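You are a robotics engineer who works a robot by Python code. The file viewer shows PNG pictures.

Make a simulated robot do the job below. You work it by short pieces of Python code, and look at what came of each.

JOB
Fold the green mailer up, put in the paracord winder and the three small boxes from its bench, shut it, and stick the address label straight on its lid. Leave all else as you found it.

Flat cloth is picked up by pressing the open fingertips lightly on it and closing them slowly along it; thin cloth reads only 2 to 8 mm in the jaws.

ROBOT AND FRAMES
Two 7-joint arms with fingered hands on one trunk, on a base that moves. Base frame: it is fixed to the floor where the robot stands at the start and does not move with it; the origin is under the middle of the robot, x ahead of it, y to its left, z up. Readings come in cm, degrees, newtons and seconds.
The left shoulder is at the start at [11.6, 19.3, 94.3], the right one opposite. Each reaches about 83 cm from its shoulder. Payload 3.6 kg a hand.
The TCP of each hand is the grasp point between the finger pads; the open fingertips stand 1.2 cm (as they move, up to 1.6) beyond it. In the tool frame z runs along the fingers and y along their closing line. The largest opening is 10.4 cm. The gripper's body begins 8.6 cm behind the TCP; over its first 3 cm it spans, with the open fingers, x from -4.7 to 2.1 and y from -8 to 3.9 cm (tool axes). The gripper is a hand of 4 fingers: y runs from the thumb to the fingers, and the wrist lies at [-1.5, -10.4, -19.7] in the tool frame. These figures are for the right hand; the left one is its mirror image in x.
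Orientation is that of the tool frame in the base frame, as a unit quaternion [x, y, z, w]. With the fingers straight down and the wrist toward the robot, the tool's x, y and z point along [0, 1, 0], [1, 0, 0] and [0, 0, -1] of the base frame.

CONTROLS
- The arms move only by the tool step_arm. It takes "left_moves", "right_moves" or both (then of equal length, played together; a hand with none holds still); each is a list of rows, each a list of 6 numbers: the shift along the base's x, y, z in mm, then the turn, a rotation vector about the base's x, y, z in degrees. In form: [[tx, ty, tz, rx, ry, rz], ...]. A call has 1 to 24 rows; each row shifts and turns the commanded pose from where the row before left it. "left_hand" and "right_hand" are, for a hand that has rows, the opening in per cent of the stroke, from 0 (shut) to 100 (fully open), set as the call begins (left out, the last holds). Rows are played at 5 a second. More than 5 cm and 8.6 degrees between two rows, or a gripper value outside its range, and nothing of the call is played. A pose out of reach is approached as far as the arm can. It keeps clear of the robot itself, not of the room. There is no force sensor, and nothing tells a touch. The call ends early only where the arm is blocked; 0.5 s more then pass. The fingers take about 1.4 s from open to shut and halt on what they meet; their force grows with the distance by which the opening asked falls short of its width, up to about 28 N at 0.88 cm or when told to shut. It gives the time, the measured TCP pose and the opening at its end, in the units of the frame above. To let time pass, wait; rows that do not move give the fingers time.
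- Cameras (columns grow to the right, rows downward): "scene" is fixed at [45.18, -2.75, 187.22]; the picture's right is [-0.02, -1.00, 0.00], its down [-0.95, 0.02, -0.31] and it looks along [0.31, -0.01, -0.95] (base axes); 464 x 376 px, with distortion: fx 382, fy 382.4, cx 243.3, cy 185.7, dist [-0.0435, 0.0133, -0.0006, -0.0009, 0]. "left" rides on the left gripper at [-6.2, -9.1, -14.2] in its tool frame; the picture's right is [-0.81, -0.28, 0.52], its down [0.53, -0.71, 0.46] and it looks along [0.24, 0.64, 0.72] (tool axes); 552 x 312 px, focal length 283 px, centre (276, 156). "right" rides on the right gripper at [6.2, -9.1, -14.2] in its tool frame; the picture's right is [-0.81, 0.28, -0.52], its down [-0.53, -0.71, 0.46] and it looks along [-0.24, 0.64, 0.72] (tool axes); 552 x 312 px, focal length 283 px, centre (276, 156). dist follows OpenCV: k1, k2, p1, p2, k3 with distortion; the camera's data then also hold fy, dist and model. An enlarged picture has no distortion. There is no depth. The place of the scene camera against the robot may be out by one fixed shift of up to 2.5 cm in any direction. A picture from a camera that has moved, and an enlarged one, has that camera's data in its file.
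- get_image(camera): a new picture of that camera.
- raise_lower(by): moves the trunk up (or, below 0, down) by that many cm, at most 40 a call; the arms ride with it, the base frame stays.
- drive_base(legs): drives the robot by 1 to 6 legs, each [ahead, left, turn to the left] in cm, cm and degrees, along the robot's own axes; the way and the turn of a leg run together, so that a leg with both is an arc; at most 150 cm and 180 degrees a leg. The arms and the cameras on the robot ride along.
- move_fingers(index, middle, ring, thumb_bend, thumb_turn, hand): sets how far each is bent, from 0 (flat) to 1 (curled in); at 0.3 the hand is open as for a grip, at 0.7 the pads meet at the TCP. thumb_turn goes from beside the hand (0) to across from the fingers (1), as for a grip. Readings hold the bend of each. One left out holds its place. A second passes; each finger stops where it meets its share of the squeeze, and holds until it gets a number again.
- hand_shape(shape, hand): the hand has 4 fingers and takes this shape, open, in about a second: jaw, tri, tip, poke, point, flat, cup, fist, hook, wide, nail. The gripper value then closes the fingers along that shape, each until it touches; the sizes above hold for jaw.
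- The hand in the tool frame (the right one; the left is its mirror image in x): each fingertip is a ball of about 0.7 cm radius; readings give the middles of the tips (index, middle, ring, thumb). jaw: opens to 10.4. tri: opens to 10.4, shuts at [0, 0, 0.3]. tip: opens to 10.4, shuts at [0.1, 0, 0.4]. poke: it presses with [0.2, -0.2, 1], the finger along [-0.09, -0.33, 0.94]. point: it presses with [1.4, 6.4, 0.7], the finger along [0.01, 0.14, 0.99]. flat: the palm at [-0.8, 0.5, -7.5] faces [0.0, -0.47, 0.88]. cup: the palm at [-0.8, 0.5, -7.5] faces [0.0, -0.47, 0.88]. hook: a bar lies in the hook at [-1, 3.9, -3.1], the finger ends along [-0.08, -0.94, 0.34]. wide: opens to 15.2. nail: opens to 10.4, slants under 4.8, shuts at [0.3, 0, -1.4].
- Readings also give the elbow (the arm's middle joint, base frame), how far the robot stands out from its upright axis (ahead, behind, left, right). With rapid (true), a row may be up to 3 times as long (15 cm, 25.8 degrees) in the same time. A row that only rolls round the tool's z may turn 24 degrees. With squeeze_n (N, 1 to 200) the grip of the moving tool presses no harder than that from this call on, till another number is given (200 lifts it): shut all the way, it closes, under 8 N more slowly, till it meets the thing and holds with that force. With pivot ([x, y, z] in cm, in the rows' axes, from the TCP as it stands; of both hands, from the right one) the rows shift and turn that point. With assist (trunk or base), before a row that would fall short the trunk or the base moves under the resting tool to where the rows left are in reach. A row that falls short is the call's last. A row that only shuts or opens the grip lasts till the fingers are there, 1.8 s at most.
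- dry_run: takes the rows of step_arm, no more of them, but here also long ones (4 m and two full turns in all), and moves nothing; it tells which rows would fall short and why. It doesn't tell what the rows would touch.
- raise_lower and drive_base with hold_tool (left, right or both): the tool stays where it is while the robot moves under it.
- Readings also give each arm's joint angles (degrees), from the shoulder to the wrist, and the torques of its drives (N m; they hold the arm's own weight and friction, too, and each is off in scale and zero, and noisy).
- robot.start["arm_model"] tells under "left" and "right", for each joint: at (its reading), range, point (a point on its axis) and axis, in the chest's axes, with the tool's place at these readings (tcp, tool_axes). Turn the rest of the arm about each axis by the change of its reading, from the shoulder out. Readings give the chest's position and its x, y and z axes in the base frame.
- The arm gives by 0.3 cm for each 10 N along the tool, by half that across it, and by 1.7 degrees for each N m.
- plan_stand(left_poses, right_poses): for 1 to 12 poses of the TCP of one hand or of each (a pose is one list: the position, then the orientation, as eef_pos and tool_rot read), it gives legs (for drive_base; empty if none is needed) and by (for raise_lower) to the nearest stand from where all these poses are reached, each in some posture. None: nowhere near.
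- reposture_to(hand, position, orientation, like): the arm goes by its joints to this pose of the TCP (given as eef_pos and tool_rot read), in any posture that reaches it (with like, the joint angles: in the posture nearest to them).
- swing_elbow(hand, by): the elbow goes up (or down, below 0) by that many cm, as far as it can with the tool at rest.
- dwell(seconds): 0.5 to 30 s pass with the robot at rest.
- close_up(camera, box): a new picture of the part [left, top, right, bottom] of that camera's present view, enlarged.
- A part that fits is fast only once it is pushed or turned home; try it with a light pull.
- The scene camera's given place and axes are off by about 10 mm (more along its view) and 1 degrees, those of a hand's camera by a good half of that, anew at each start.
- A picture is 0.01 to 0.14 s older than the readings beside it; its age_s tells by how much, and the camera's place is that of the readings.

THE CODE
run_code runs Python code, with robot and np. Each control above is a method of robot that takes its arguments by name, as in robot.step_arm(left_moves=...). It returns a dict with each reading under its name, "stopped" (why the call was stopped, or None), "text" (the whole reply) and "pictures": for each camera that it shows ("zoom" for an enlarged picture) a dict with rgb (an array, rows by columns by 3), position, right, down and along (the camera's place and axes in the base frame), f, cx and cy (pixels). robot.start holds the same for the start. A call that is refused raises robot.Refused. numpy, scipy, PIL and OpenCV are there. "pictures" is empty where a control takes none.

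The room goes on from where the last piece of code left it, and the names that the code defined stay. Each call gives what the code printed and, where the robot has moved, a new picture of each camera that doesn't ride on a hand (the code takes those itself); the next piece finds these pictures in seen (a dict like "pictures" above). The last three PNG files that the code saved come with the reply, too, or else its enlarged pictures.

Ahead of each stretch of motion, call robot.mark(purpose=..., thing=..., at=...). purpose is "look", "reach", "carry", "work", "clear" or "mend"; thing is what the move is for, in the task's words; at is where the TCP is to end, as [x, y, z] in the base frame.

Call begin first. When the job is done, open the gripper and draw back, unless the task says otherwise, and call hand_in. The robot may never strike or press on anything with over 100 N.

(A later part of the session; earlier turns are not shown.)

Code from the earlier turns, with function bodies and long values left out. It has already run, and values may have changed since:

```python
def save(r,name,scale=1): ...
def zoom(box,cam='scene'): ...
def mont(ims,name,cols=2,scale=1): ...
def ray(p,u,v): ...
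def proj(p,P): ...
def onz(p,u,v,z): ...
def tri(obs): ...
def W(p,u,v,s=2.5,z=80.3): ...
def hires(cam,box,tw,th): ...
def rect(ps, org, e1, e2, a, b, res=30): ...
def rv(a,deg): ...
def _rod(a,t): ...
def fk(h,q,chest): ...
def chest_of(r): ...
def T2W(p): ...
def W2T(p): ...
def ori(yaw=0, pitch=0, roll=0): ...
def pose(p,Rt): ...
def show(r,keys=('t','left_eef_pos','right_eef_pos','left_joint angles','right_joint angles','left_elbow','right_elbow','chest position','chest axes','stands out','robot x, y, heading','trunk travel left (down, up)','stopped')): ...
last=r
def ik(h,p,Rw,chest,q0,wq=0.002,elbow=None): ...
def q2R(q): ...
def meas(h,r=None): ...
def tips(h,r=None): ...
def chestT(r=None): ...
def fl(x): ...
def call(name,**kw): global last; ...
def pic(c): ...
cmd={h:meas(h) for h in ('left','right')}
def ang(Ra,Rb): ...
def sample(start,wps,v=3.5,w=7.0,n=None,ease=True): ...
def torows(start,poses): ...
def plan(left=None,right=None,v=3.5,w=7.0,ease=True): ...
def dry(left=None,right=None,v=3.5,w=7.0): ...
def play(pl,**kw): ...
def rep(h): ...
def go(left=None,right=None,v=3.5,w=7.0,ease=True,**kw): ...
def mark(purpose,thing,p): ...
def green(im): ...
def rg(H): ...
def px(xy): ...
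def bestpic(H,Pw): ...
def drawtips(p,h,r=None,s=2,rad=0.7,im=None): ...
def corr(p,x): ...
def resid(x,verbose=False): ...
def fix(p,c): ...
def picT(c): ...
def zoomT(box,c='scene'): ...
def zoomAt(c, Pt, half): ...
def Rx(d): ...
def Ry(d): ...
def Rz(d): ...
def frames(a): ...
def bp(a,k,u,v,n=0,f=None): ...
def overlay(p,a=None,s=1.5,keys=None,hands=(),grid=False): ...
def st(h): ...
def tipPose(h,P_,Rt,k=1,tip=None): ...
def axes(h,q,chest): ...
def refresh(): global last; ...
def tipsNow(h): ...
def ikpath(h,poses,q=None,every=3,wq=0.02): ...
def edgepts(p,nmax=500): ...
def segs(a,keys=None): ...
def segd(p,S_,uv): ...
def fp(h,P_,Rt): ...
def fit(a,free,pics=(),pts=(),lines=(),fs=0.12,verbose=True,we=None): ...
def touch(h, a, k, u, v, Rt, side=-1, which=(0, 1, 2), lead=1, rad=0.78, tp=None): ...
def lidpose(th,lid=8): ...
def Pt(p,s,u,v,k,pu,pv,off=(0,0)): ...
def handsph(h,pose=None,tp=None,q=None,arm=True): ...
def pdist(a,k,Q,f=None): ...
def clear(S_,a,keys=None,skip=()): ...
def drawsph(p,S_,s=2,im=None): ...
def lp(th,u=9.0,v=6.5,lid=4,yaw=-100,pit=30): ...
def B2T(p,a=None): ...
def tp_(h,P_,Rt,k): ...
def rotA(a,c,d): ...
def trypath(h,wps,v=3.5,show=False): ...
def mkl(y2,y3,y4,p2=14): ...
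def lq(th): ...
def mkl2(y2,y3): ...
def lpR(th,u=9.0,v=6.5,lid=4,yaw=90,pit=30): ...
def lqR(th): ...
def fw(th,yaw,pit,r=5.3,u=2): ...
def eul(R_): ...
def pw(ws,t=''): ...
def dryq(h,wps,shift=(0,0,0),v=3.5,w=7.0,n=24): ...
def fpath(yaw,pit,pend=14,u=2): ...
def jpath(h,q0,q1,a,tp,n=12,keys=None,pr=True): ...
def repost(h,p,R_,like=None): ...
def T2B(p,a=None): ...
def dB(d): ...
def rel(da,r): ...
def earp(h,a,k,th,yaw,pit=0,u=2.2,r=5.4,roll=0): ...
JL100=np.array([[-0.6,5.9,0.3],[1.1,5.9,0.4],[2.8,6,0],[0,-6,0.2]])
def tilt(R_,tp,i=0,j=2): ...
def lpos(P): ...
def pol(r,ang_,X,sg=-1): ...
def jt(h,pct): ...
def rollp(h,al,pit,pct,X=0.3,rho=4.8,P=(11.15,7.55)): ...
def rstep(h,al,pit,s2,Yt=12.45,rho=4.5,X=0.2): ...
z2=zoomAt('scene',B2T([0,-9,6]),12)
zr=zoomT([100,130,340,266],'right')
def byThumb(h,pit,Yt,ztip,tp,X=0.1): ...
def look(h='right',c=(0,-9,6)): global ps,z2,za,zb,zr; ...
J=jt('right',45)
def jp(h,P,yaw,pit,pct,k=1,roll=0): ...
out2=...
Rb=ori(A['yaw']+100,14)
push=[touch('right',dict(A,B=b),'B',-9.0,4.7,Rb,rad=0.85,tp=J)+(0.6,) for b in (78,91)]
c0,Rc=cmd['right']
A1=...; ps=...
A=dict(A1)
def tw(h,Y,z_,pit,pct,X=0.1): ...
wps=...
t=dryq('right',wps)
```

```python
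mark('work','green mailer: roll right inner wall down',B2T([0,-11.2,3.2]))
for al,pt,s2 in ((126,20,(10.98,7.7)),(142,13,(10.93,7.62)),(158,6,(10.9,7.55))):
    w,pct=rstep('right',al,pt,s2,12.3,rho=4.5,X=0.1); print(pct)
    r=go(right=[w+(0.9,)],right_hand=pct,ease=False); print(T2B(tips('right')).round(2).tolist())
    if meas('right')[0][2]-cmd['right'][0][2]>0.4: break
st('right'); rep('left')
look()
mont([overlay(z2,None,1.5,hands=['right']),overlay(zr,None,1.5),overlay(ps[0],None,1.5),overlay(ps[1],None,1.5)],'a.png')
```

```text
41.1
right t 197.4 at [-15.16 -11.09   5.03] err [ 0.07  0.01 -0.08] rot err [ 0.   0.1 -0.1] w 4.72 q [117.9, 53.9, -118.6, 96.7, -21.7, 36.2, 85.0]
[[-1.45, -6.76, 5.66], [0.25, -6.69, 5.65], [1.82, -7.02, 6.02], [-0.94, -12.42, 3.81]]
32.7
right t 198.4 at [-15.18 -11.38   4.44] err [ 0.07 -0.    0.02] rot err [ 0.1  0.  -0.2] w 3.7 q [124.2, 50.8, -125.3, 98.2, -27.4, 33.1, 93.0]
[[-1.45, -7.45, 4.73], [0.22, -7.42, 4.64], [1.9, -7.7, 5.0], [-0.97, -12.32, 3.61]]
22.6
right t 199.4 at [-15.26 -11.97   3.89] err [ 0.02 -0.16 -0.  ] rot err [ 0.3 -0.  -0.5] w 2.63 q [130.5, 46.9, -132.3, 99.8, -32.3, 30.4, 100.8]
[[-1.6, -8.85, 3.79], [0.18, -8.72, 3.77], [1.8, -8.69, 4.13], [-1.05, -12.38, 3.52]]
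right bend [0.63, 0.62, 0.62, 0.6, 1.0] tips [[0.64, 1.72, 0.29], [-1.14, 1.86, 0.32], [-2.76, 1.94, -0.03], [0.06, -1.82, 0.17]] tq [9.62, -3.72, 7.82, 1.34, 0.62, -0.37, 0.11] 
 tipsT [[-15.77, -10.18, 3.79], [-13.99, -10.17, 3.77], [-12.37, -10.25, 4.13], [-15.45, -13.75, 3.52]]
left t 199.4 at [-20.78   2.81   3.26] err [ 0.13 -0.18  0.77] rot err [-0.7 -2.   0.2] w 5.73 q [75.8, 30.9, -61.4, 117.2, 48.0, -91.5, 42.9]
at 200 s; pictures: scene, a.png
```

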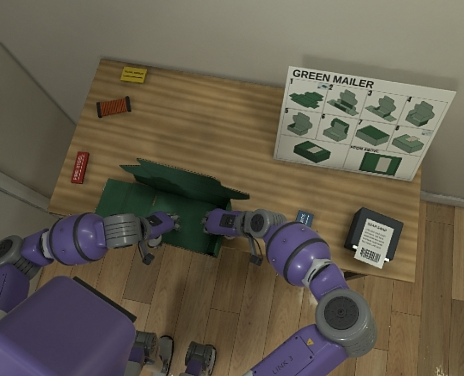

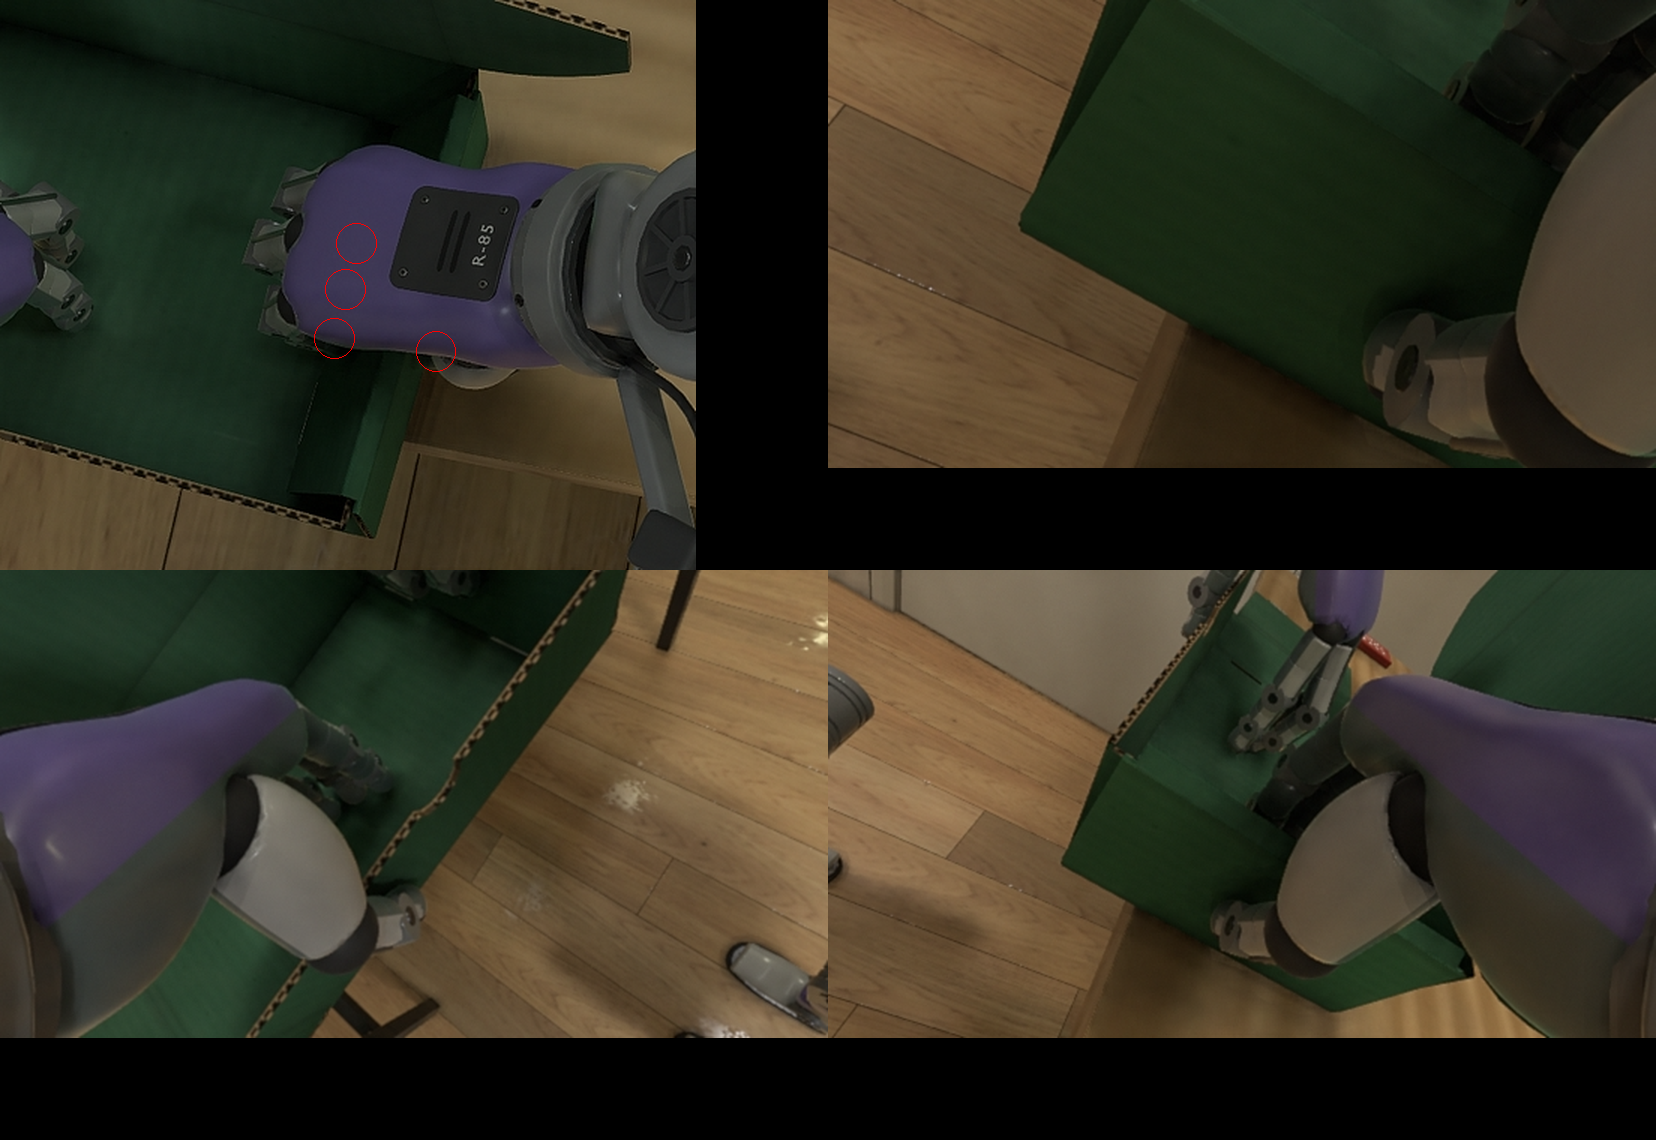

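```python
R90=ori(A['yaw']+90,1)
r=go(right=[(B2T([-1.0,-10.95,3.55]),ori(A['yaw']+90,3),0.6)],right_hand=14,ease=False); print(r['text'][-300:])
r=go(right=[(B2T([-1.0,-11.15,3.35]),R90,0.2)],right_hand=0,squeeze_n=10,ease=False); print(r['text']); print(T2B(tips('right')).round(2).tolist())
look(); zl=zoomT([230,0,410,102],'left'); zr=zoomT([150,90,400,231],'right')
mont([overlay(z2,None,1.5,hands=['right']),overlay(zr,None,1.5),overlay(zl,None,1.5),overlay(ps[1],None,1.5)],'a.png')
```

```text
right t 200.5 at [-15.23 -12.3    3.88] err [0.08 0.02 0.33] rot err [0.2 0.1 0.1] w 2.12 q [130.8, 45.9, -132.3, 99.7, -37.7, 30.9, 106.1]
a turn about the tool's z of: [20.0, -320.0]
trunk travel left (down, up): [-39.3, 14.4]
robot x, y, heading: [21.86, 25.6, -12.6]
stands out: [52.8, 26.0, 40.3, 48.0]
chest position: [27.38, 24.4, 117.27]
chest axes: [[0.8578, -0.1898, -0.4776], [0.2159, 0.9764, -0.0004], [0.4664, -0.1028, 0.8786]]
right t 201.4 at [-15.27 -12.33   3.83] err [0.05 0.19 0.48] rot err [ 0.3 -0.3  0.1] w 2.21 q [130.0, 45.5, -131.1, 99.8, -42.7, 31.5, 110.7]
t: 201.4
left_eef_pos: [63.5, 19.38, 83.46]
left_tool_rot: [0.898, 0.409, -0.095, -0.129]
left_width: 5.57
left_shape: fingers
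left_bend: [0.31, 0.26, 0.3, 0.58, 1.0]
left_fingertips: [[-0.54, 5.92, 0.33], [1.16, 6.58, 0.26], [2.8, 5.92, 0.03], [-0.14, -1.18, -0.2]]
left_joint angles: [75.7, 31.1, -62.2, 116.7, 47.9, -90.5, 42.9]
left_joint torques: [5.33, 2.66, 2.24, -0.29, 0.07, -0.15, 0.06]
left_elbow: [57.46, 51.82, 98.35]
right_eef_pos: [65.62, 3.37, 84.03]
right_tool_rot: [0.14, 0.99, 0.011, 0.004]
right_width: 2.21
right_shape: jaw
right_bend: [0.64, 0.64, 0.64, 0.62, 1.0]
right_fingertips: [[0.63, 1.63, 0.36], [-1.09, 1.63, 0.24], [-2.75, 1.61, -0.05], [0.02, -1.53, 0.11]]
right_joint angles: [130.0, 45.5, -131.1, 99.8, -42.7, 31.5, 110.7]
right_joint torques: [7.62, -0.88, 2.89, -0.12, -0.44, 0.57, 0.01]
right_elbow: [43.43, -20.47, 119.1]
right joints allow a turn about the tool's z of: [20.0, -320.0]
trunk travel left (down, up): [-39.3, 14.4]
robot x, y, heading: [21.86, 25.59, -12.6]
stands out: [53.0, 26.0, 40.4, 47.8]
chest position: [27.37, 24.48, 117.34]
chest axes: [[0.8592, -0.1904, -0.4749], [0.2159, 0.9764, -0.0007], [0.4639, -0.102, 0.88]]
[[-1.59, -9.32, 3.5], [0.13, -9.32, 3.63], [1.78, -9.34, 3.93], [-0.98, -12.48, 3.68]]
at 201 s; pictures: scene, a.png
```

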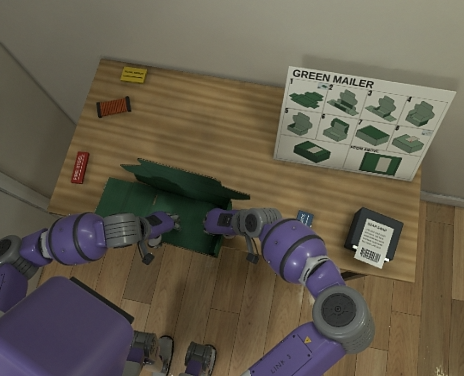

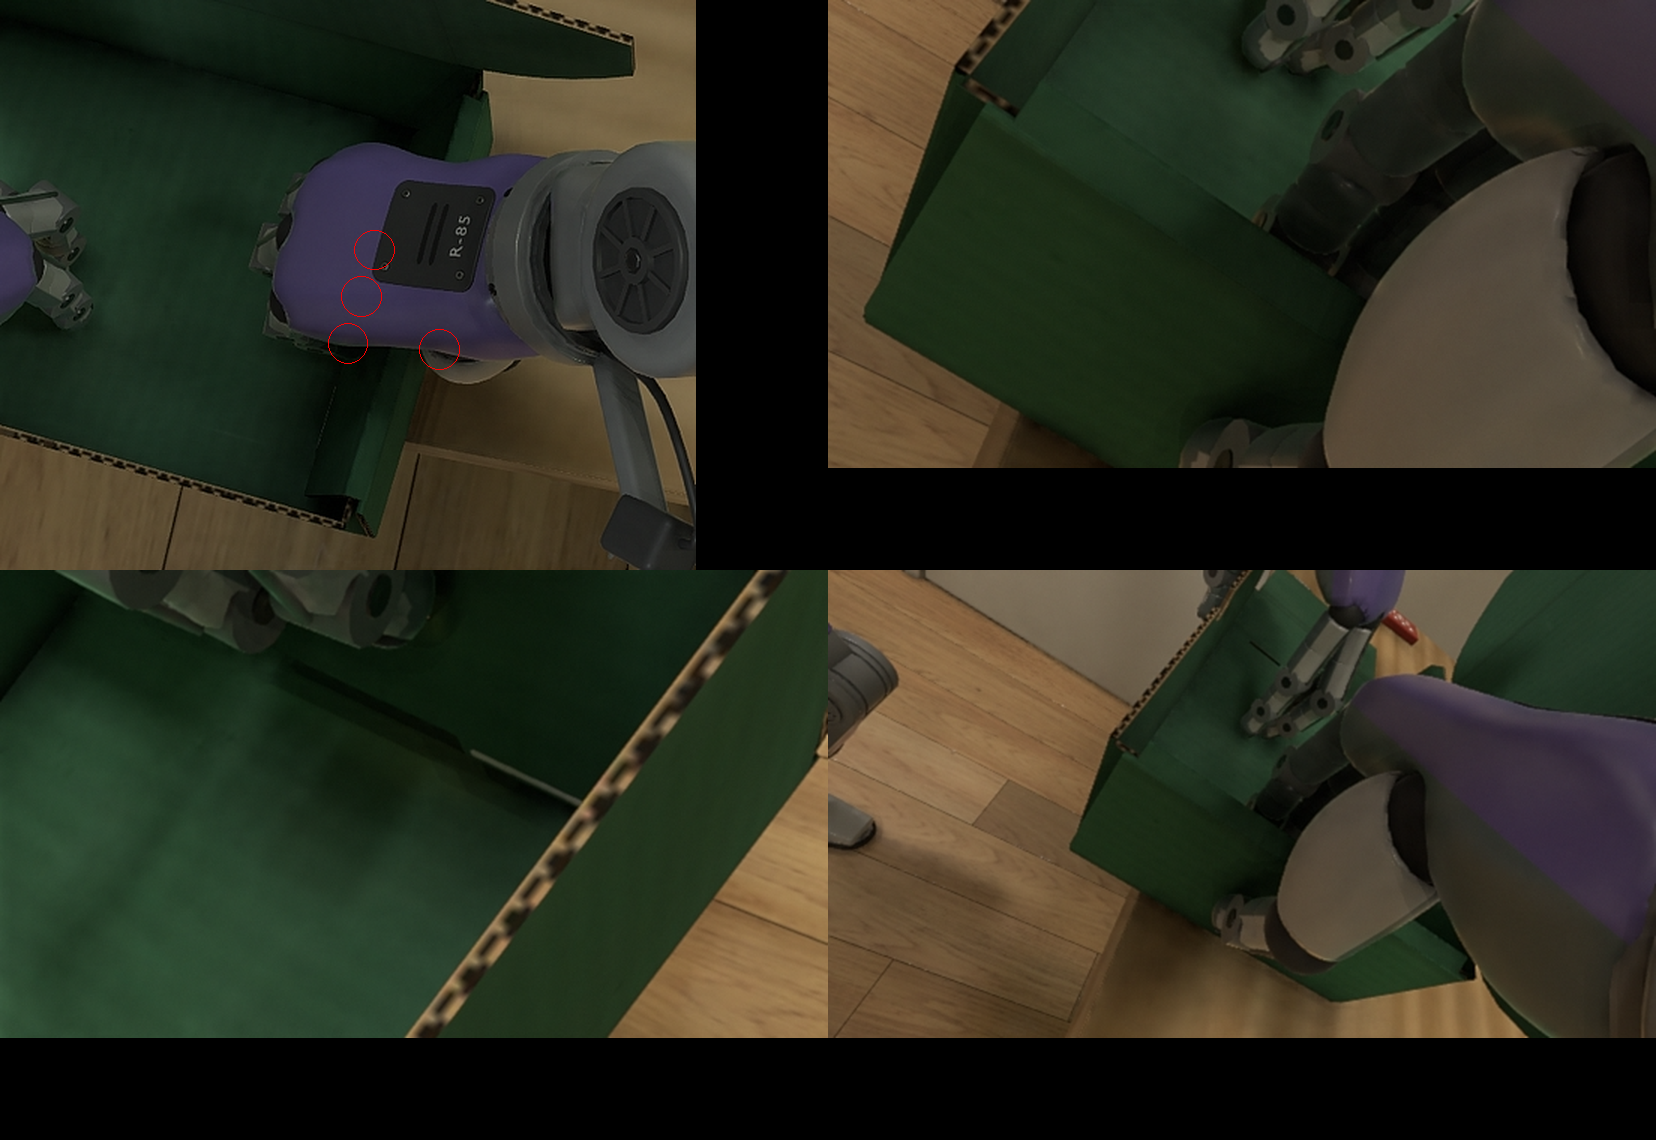

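```python
p=B2T([-1.0,-11.15,3.95])
r=play({'right':[(p,R90)]*4},right_hand=0,squeeze_n=18); st('right'); print(T2B(tips('right')).round(2).tolist()); rep('left')
look(); zl=zoomT([230,0,410,102],'left'); zr=zoomT([150,90,400,231],'right')
mont([overlay(z2,None,1.5,hands=['right']),overlay(zr,None,1.5),overlay(zl,None,1.5),overlay(ps[1],None,1.5)],'a.png')
```

```text
right t 202.3 at [-15.23 -12.5    3.93] err [ 0.1   0.02 -0.02] rot err [ 0.3  0.  -0.1] w 2.01 q [130.3, 46.2, -130.2, 100.4, -44.4, 32.2, 112.4]
right bend [0.65, 0.64, 0.65, 0.63, 1.0] tips [[0.67, 1.51, 0.26], [-1.09, 1.63, 0.24], [-2.76, 1.48, 0.06], [0.02, -1.53, 0.11]] tq [9.52, -1.03, 6.74, 0.31, 0.34, 0.53, 0.1] 
 tipsT [[-15.79, -10.94, 3.7], [-14.03, -10.94, 3.72], [-12.37, -11.21, 3.9], [-15.35, -14.02, 3.79]]
[[-1.57, -9.61, 3.7], [0.19, -9.49, 3.72], [1.86, -9.65, 3.9], [-0.93, -12.65, 3.79]]
left t 202.3 at [-20.75   2.83   3.25] err [ 0.16 -0.16  0.76] rot err [-0.8 -2.3  0. ] w 5.26 q [76.0, 31.1, -61.9, 117.1, 48.1, -90.9, 43.1]
at 202 s; pictures: scene, a.png
```

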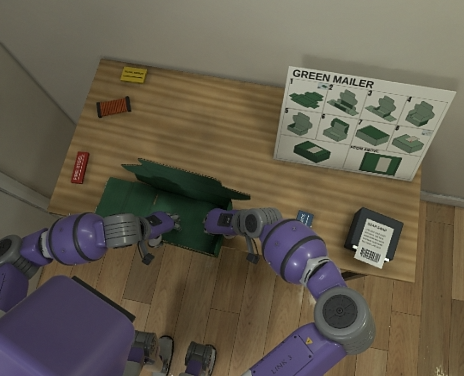

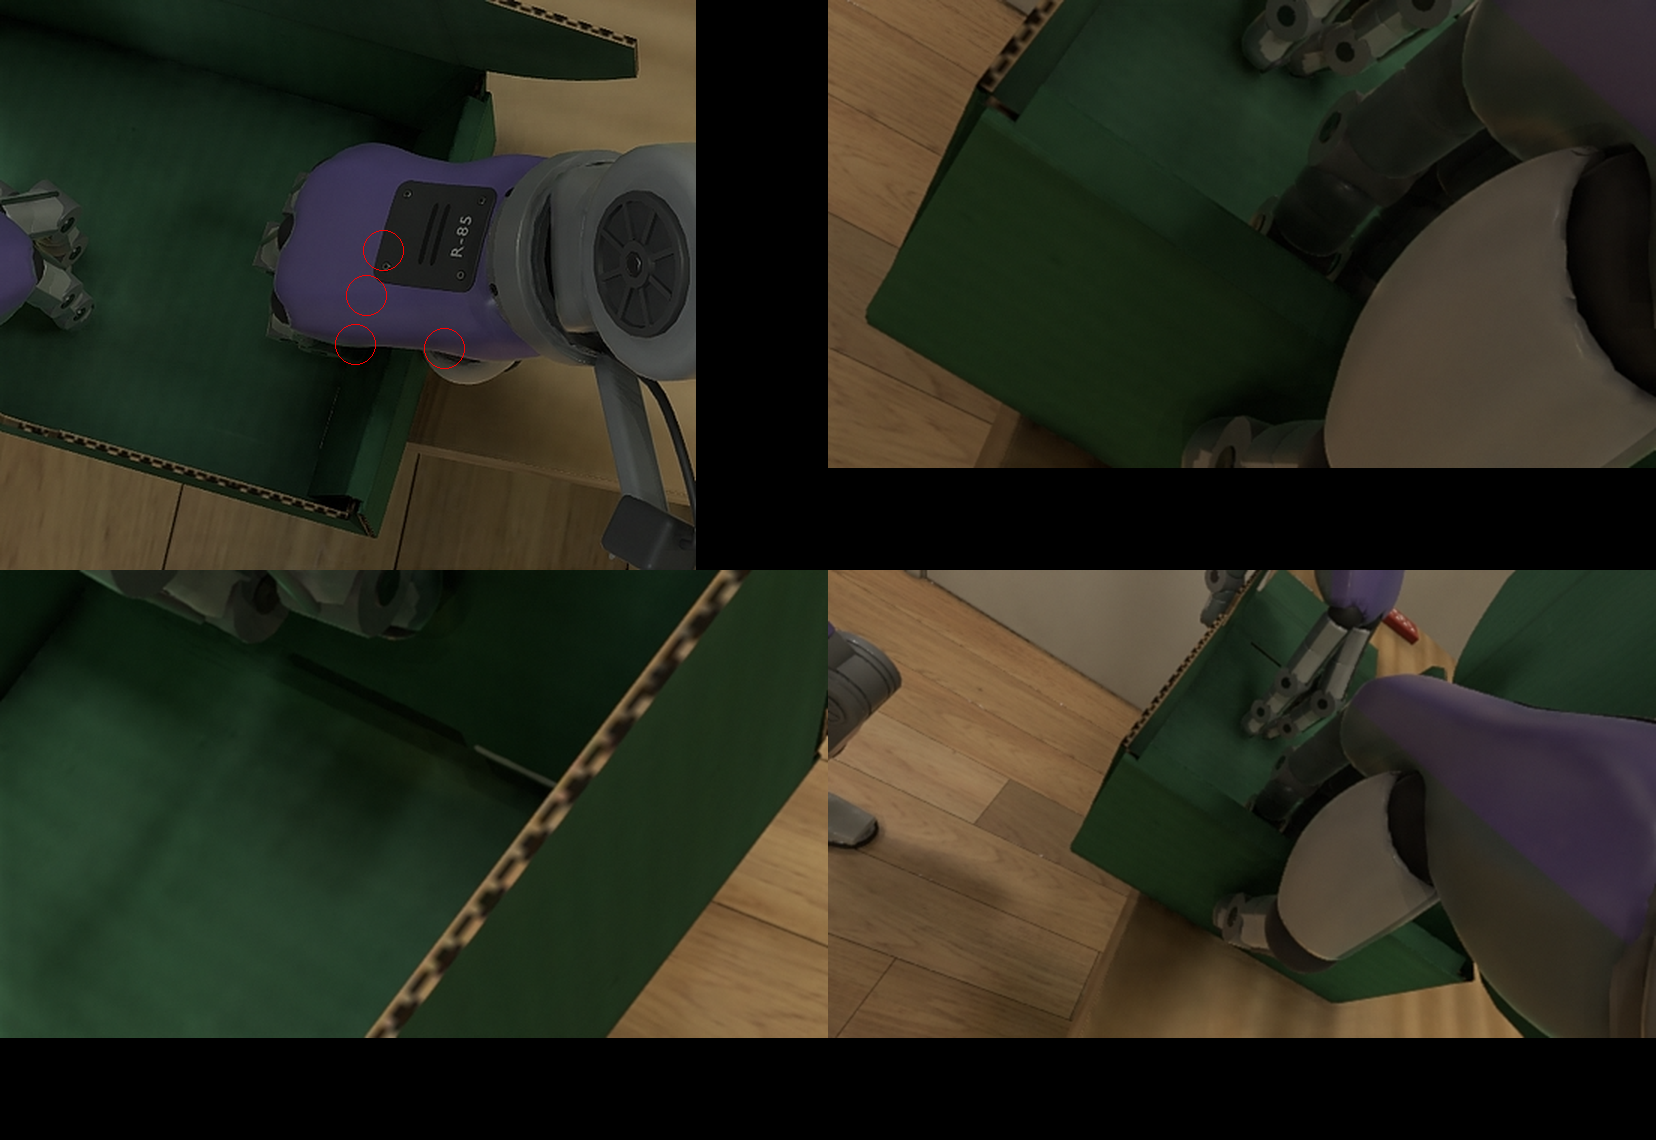

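```python
za=zoomAt('scene',B2T([-6,-10.5,4]),3.5); zb=zoomAt('scene',B2T([6.5,-10.5,4]),3.5); zf=zoomT([175,100,245,140],'right'); zl2=zoomT([280,15,380,72],'left')
def gam(im,g=0.55): return (255*(im/255.)**g).astype('uint8')
Ac=dict(A,F=90,B=85,oR=89,s1R=80,s2R=88,eFR=90,eBR=90)
mont([gam(overlay(za,None,1.4)),gam(overlay(zb,None,1.4)),gam(overlay(zf,None,1.4)),gam(overlay(zl2,None,1.4)),gam(overlay(za,Ac,1.4)),gam(overlay(zl2,Ac,1.4))],'a.png')
```

```text
at 202 s; pictures: a.png
```

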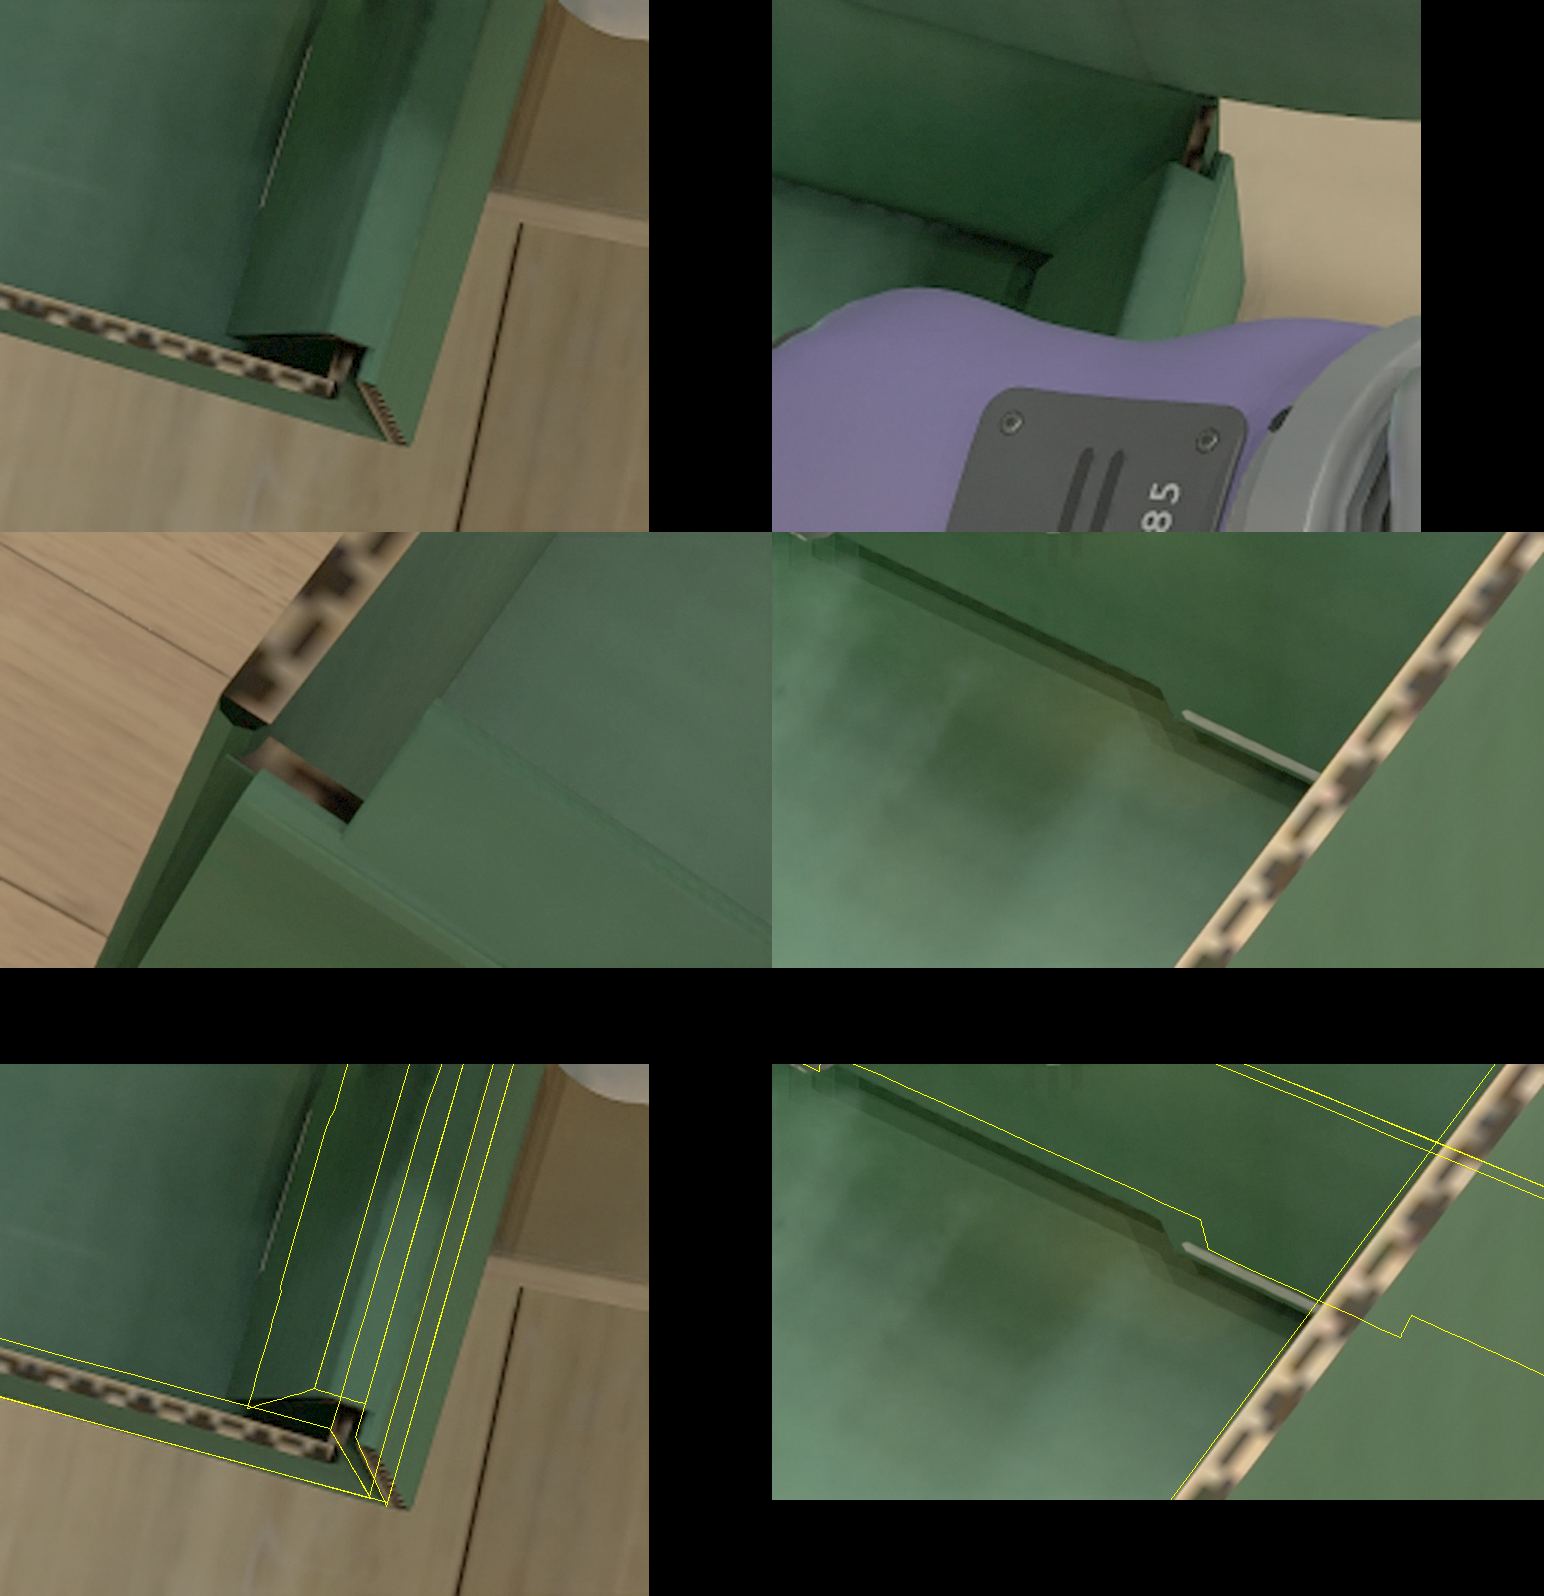

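```python
def T3(*obs):
    P=tri(*[(p,np.array(uv,float)/s) for p,uv,s in obs]) if False else None
    M=np.zeros((3,3));b=np.zeros(3);rays=[]
    for p,uv,s in obs:
        u,v=np.array(uv,float)/s; d=p['along']+p['right']*(u-p['cx'])/p['f']+p['down']*(v-p['cy'])/p['f']; d/=np.linalg.norm(d); Q=np.eye(3)-np.outer(d,d); M+=Q;b+=Q@p['position'];rays.append((p['position'],Q))
    P=np.linalg.solve(M,b); return P,[round(float(np.linalg.norm(Q@(P-o))),2) for o,Q in rays]
for nm,o in (('s2',[(za,(332,335),1.4),(zf,(435,168),1.4)]),('s1',[(za,(368,348),1.4),(zf,(345,293),1.4)]),('outer top',[(za,(368,382),1.4),(zf,(232,272),1.4)]),('F top outer',[(za,(334,398),1.4),(zf,(222,165),1.4)]),('ear top inner',[(za,(340,345),1.4),(zf,(360,262),1.4)]),('tab',[(za,(308,45),1.4),(zl2,(412,180),1.4)])):
    P,e=T3(*o); print(nm,T2B(P).round(2),e)
```

```text
s2 [ -7.18 -11.27   7.81] [0.01, 0.01]
s1 [ -7.19 -11.71   7.32] [0.03, 0.03]
outer top [ -7.6  -11.82   7.17] [0.05, 0.05]
F top outer [ -7.9  -11.47   7.3 ] [0.03, 0.03]
ear top inner [ -7.21 -11.33   7.1 ] [0.03, 0.03]
tab [-2.73 -9.07  0.8 ] [0.01, 0.01]
at 202 s; pictures: none, as the robot has not moved
```

```python
A=dict(A,y=-1.68,x=-13.6,F=88,B=85,oR=90,s1R=42,s2R=120,eFR=90,eBR=90,lid=14)
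l0,Rl0=cmd['left']
Rs=ori(A['yaw']+10,0)
lw=[(l0+[0,0,2.6],Rl0,1.6),(B2T([-6.3,9,6.8]),ori(A['yaw']-8,-10)),(B2T([-4.8,15.0,7.6]),Rs)]
for p,R_ in sample(cmd['left'],lw,3.0): print(T2B(p+R_@JL100[1]).round(1),T2B(p+R_@JL100[3]).round(1),clear(handsph('left',(p,R_),JL100,arm=False),dict(A,F=78))[:2])
t=dryq('left',lw); print(t)
if t.startswith('every'):
    mark('mend','green mailer: hold front and back wall upright',lw[-1][0])
    r=play({'left':[cmd['left']]*3+sample(cmd['left'],lw,3.0)},left_hand=100)
    r=call('move_fingers',hand='left',index=0.0,middle=0.0,ring=0.0,thumb_bend=0.0); st('left'); rep('right')
    ps=[picT(c) for c in ('left','right')]
    z=zoomAt('scene',[-12,2,4],22)
    A1=fit(dict(A,F=84),['x','y','yaw','F','B','lid','eFL','eBL'],[z,ps[0],ps[1]])
    mont([overlay(z,A1,1.5,hands=['left','right']),overlay(z,None,1.5),overlay(ps[0],A1,1.5),overlay(ps[1],A1,1.5)],'a.png')
```

```text
[-2.3  2.8  0.7] [-12.7   6.6   5.1] [(-0.0, 'base', 'f1'), (1.8, 'F', 'thumb')]
[-2.3  2.8  2.2] [-12.7   6.6   6.6] [(1.5, 'base', 'f1'), (2.5, 'F', 'thumb')]
[-1.8  4.4  3.3] [-12.7   7.4   7.2] [(2.5, 'base', 'f1'), (2.7, 'F', 'thumb')]
[-1.2  6.5  4.2] [-12.5   8.5   7.4] [(2.7, 'F', 'thumb'), (3.4, 'base', 'f1')]
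[-0.6  8.6  5.1] [-12.3   9.5   7.6] [(2.6, 'F', 'thumb'), (3.1, 'eFL', 'thumb')]
[-0.1 11.   5.8] [-11.9  10.7   7.6] [(2.3, 'F', 'thumb'), (2.4, 'eFL', 'thumb')]
[ 0.3 13.4  6.3] [-11.5  12.    7.5] [(1.9, 'F', 'thumb'), (1.9, 'eFL', 'thumb')]
[ 0.7 15.9  6.9] [-11.   13.3   7.4] [(1.5, 'eFL', 'thumb'), (2.1, 'F', 'thumb')]
[ 0.8 17.1  7.2] [-10.7  14.    7.4] [(1.2, 'eFL', 'thumb'), (2.5, 'F', 'thumb')]
every row is in reach
left t 205.2 at [-17.35  13.45   7.67] err [ 0.07 -0.15  0.07] rot err [-0.   0.2  0. ] w 10.3 q [70.5, 45.5, -55.7, 133.2, 26.9, -98.4, 70.9]
left bend [0.18, 0.05, 0.01, 0.01, 0.97] tips [[-0.92, 7.53, -0.47], [1.12, 10.01, -1.46], [3.36, 9.66, -2.38], [0.19, -7.79, -0.71]] tq [7.81, 3.87, 8.43, 3.46, -0.61, 0.32, -0.01] 
 tipsT [[-9.78, 13.38, 8.14], [-7.54, 15.68, 9.12], [-8.13, 17.87, 10.04], [-25.13, 12.79, 8.42]]
right t 206.5 at [-15.12 -12.57   3.93] err [ 0.21 -0.05 -0.02] rot err [0.  0.1 0.1] w 2.04 q [130.0, 46.2, -130.3, 100.3, -44.4, 32.3, 112.3]
{'x': -13.35, 'y': -1.93, 'yaw': -4.32, 'F': 84.17, 'B': 83.78, 'lid': 12.7, 'eFL': 0.24, 'eBL': -6.32} median res 0.054 n 900
at 206 s; pictures: scene, a.png
```

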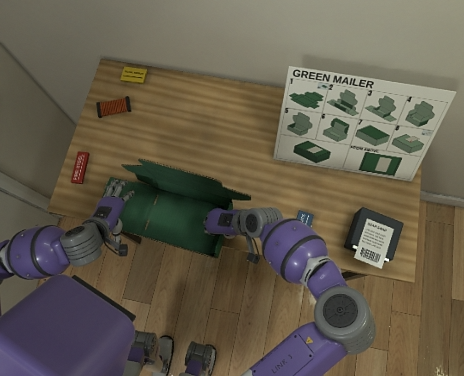

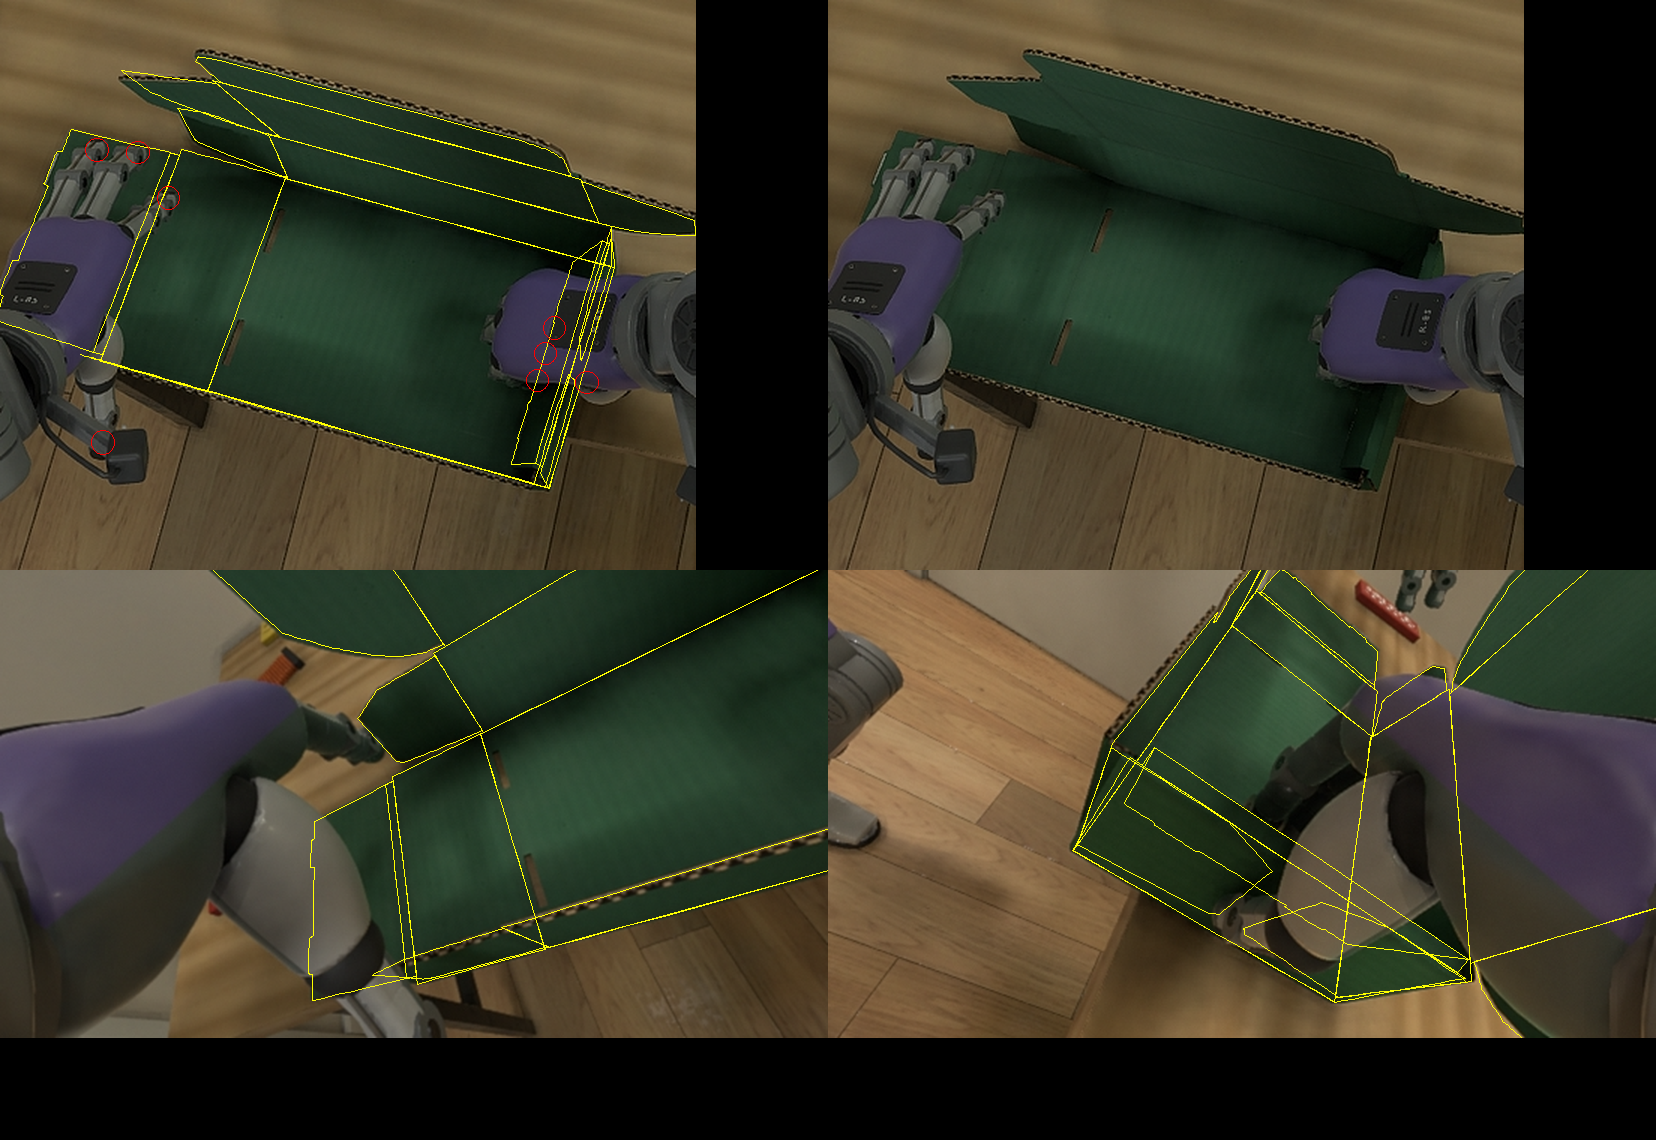

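```python
A=dict(A1)
r=call('move_fingers',hand='left',index=0.42,middle=0.0,ring=0.0,thumb_bend=0.0); st('left')
tpS=np.array(last['left_fingertips'])
def span(Xt,zt,pit,Y=14.6):
    R_=ori(A['yaw'],pit); return B2T([Xt,Y,zt])-R_@tpS[3],R_
def earX(w,z_=6.7):
    k=T2B(w[0]+w[1]@np.array([1.1,2.9,-7.8])); t=T2B(w[0]+w[1]@tpS[1]); d=(t-k)[[0,2]]; d/=np.linalg.norm(d)
    return round(k[0]+(z_-k[2])*d[0]/d[1]-0.8/abs(d[1]),2),t.round(2)
for pit in (8,0,-4,-8,-12): print(pit,earX(span(-8.4,5.3,pit)))
lw=[span(-9.8,5.6,9)+(2.0,),span(-8.5,5.3,7)+(1.0,)]
for w in lw: print(clear(handsph('left',w[:2],tpS,arm=False),A)[:4])
t=dryq('left',lw+[span(-8.4,5.3,-8)]); print(t)
if t.startswith('every'):
    r=go(left=lw); print(T2B(tips('left')).round(2))
    ps=[picT(c) for c in ('left','right')]
    z=zoomAt('scene',B2T([0,12,5]),16)
    mont([overlay(z,A,1.5,hands=['left']),overlay(z,None,1.5),overlay(ps[0],A,1.5,hands=['left']),overlay(ps[1],A,1.5,hands=['left'])],'a.png')
```

```text
left bend [0.4, 0.0, 0.01, 0.01, 0.97] tips [[-0.66, 4.57, 0.35], [1.08, 10.57, -1.82], [3.36, 9.66, -2.38], [0.19, -7.79, -0.71]] tq [7.96, 4.4, 8.28, 3.62, -0.62, 0.29, -0.03] 
 tipsT [[-12.75, 13.32, 7.32], [-6.98, 15.71, 9.47], [-8.13, 17.88, 10.03], [-25.13, 12.8, 8.41]]
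8 (np.float64(11.94), array([ 9.63, 15.49,  8.95]))
0 (np.float64(8.29), array([ 9.96, 15.49,  6.41]))
-4 (np.float64(7.04), array([ 9.99, 15.49,  5.13]))
-8 (np.float64(6.06), array([ 9.94, 15.49,  3.84]))
-12 (np.float64(5.27), array([ 9.79, 15.49,  2.57]))
[(-0.0, 'dL', 'f1'), (0.8, 'eFL', 'thumb'), (2.2, 'eBL', 'f1'), (2.7, 'F', 'thumb')]
[(-0.5, 'eFL', 'thumb'), (-0.1, 'dL', 'f1'), (1.5, 'eBL', 'f1'), (2.3, 'F', 'thumb')]
every row is in reach
left t 209.1 at [-12.89  12.49   5.64] err [ 0.05 -0.01  0.1 ] rot err [-0.1 -0.1  0. ] w 10.53 q [69.1, 46.7, -58.3, 126.3, 20.9, -80.5, 61.9]
[[ 3.76 13.8   5.74]
 [ 9.8  15.33  8.94]
 [ 8.66 17.78  9.18]
 [-8.27 14.75  5.31]]
at 209 s; pictures: scene, a.png
```

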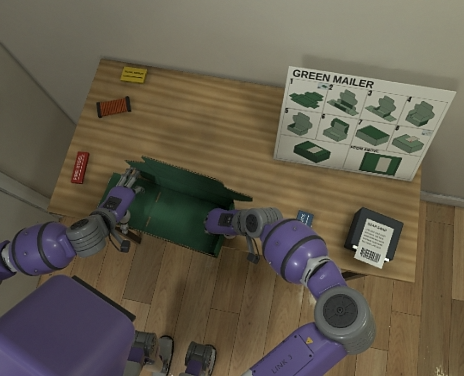

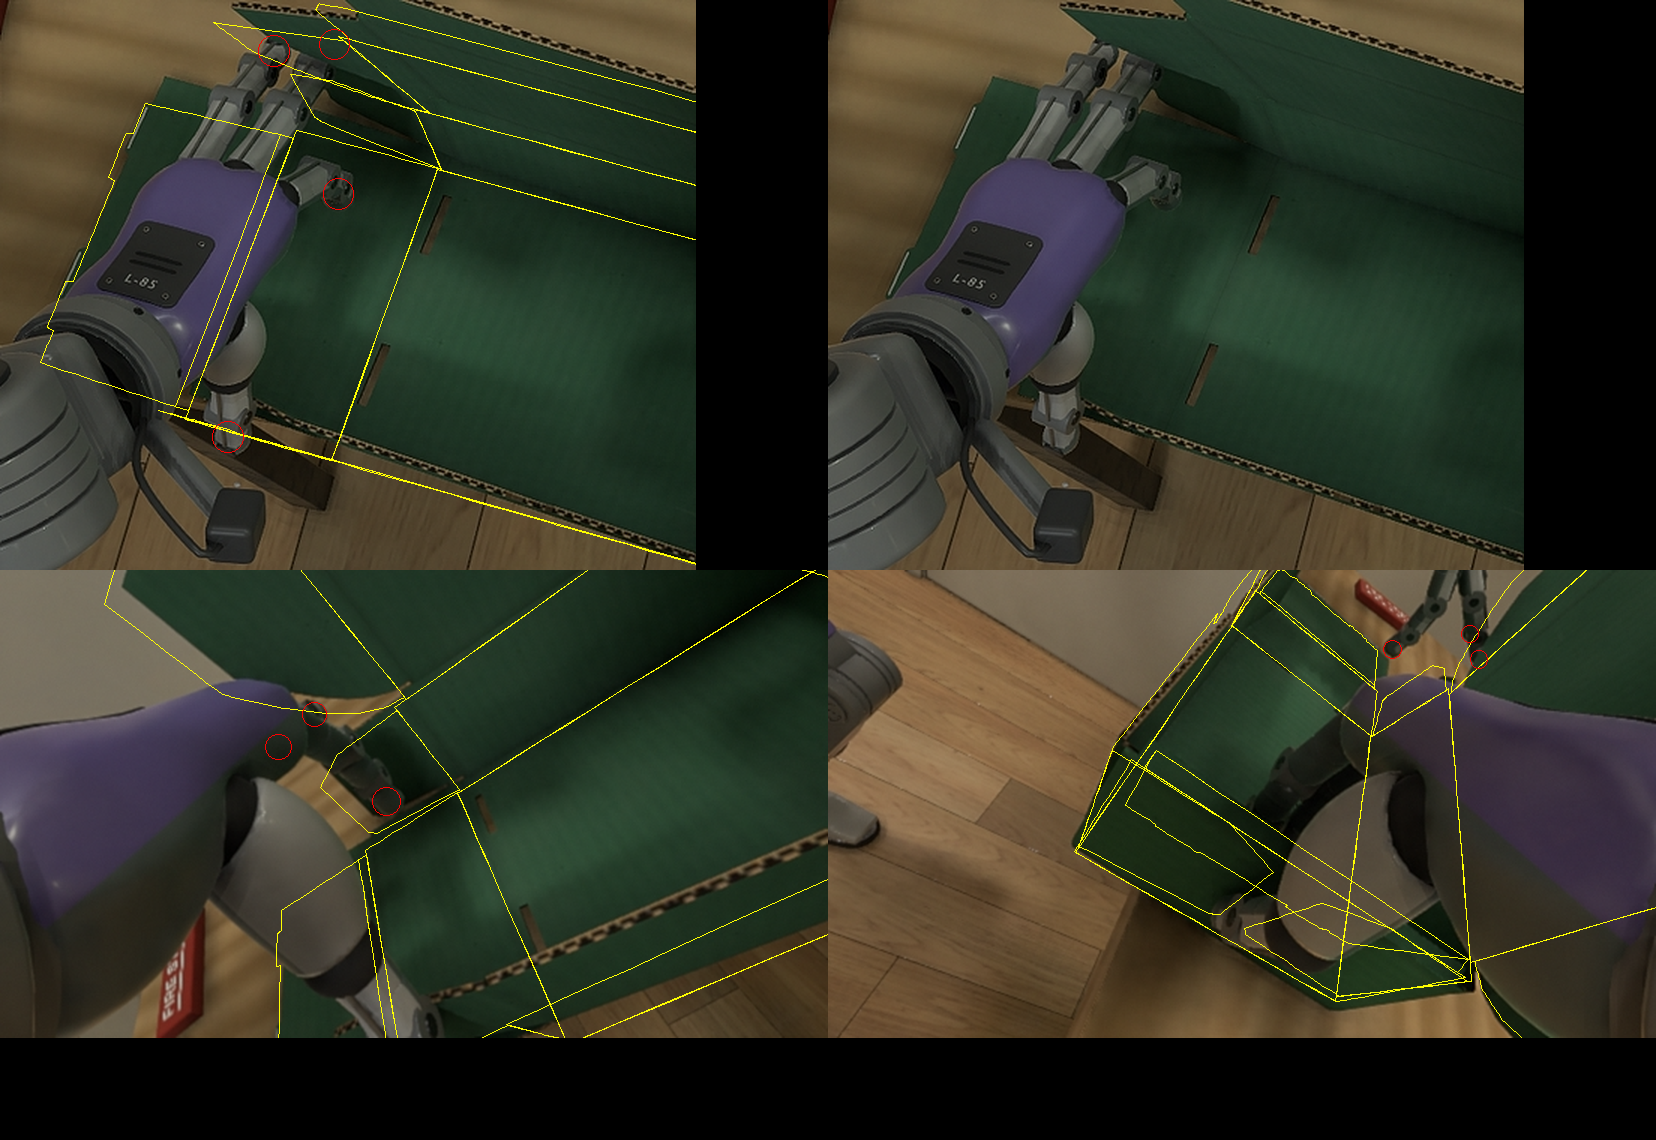

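```python
A0=dict(A)
A=fit(dict(rotA(A,B2T([0,-11,0])[:2],-2.2),F=90),['x','y','yaw','F','B','lid','eFL','eBL','dL'],[z,ps[0],ps[1]])
print(T2B(tips('left')).round(2), T2B(bp(A,'eBL',6.7,4.2)).round(2),T2B(bp(A,'eFL',6.8,3.4)).round(2))
mont([overlay(z,A,1.5,hands=['left']),overlay(ps[0],A,1.5,hands=['left'])],'a.png')
for Xt,zt,pit in ((-8.5,6.45,2),(-8.5,6.45,-3.5),(-8.7,6.1,-4),(-8.85,5.9,-4.5)): print(earX(span(Xt,zt,pit)))
```

```text
{'x': -13.02, 'y': -2.1, 'yaw': -7.08, 'F': 88.0, 'B': 81.59, 'lid': 15.31, 'eFL': 1.09, 'eBL': -5.77, 'dL': 7.64} median res 0.048 n 900
[[ 2.75 14.1   5.74]
 [ 8.7  15.91  8.94]
 [ 7.45 18.31  9.18]
 [-9.31 14.47  5.31]] [ 8.87 15.46  6.61] [-7.64 14.68  6.84]
(np.float64(10.52), array([ 9.81, 15.49,  8.2 ]))
(np.float64(8.39), array([ 9.89, 15.49,  6.44]))
(np.float64(7.64), array([ 9.69, 15.49,  5.93]))
(np.float64(7.12), array([ 9.54, 15.49,  5.57]))
at 209 s; pictures: a.png
```

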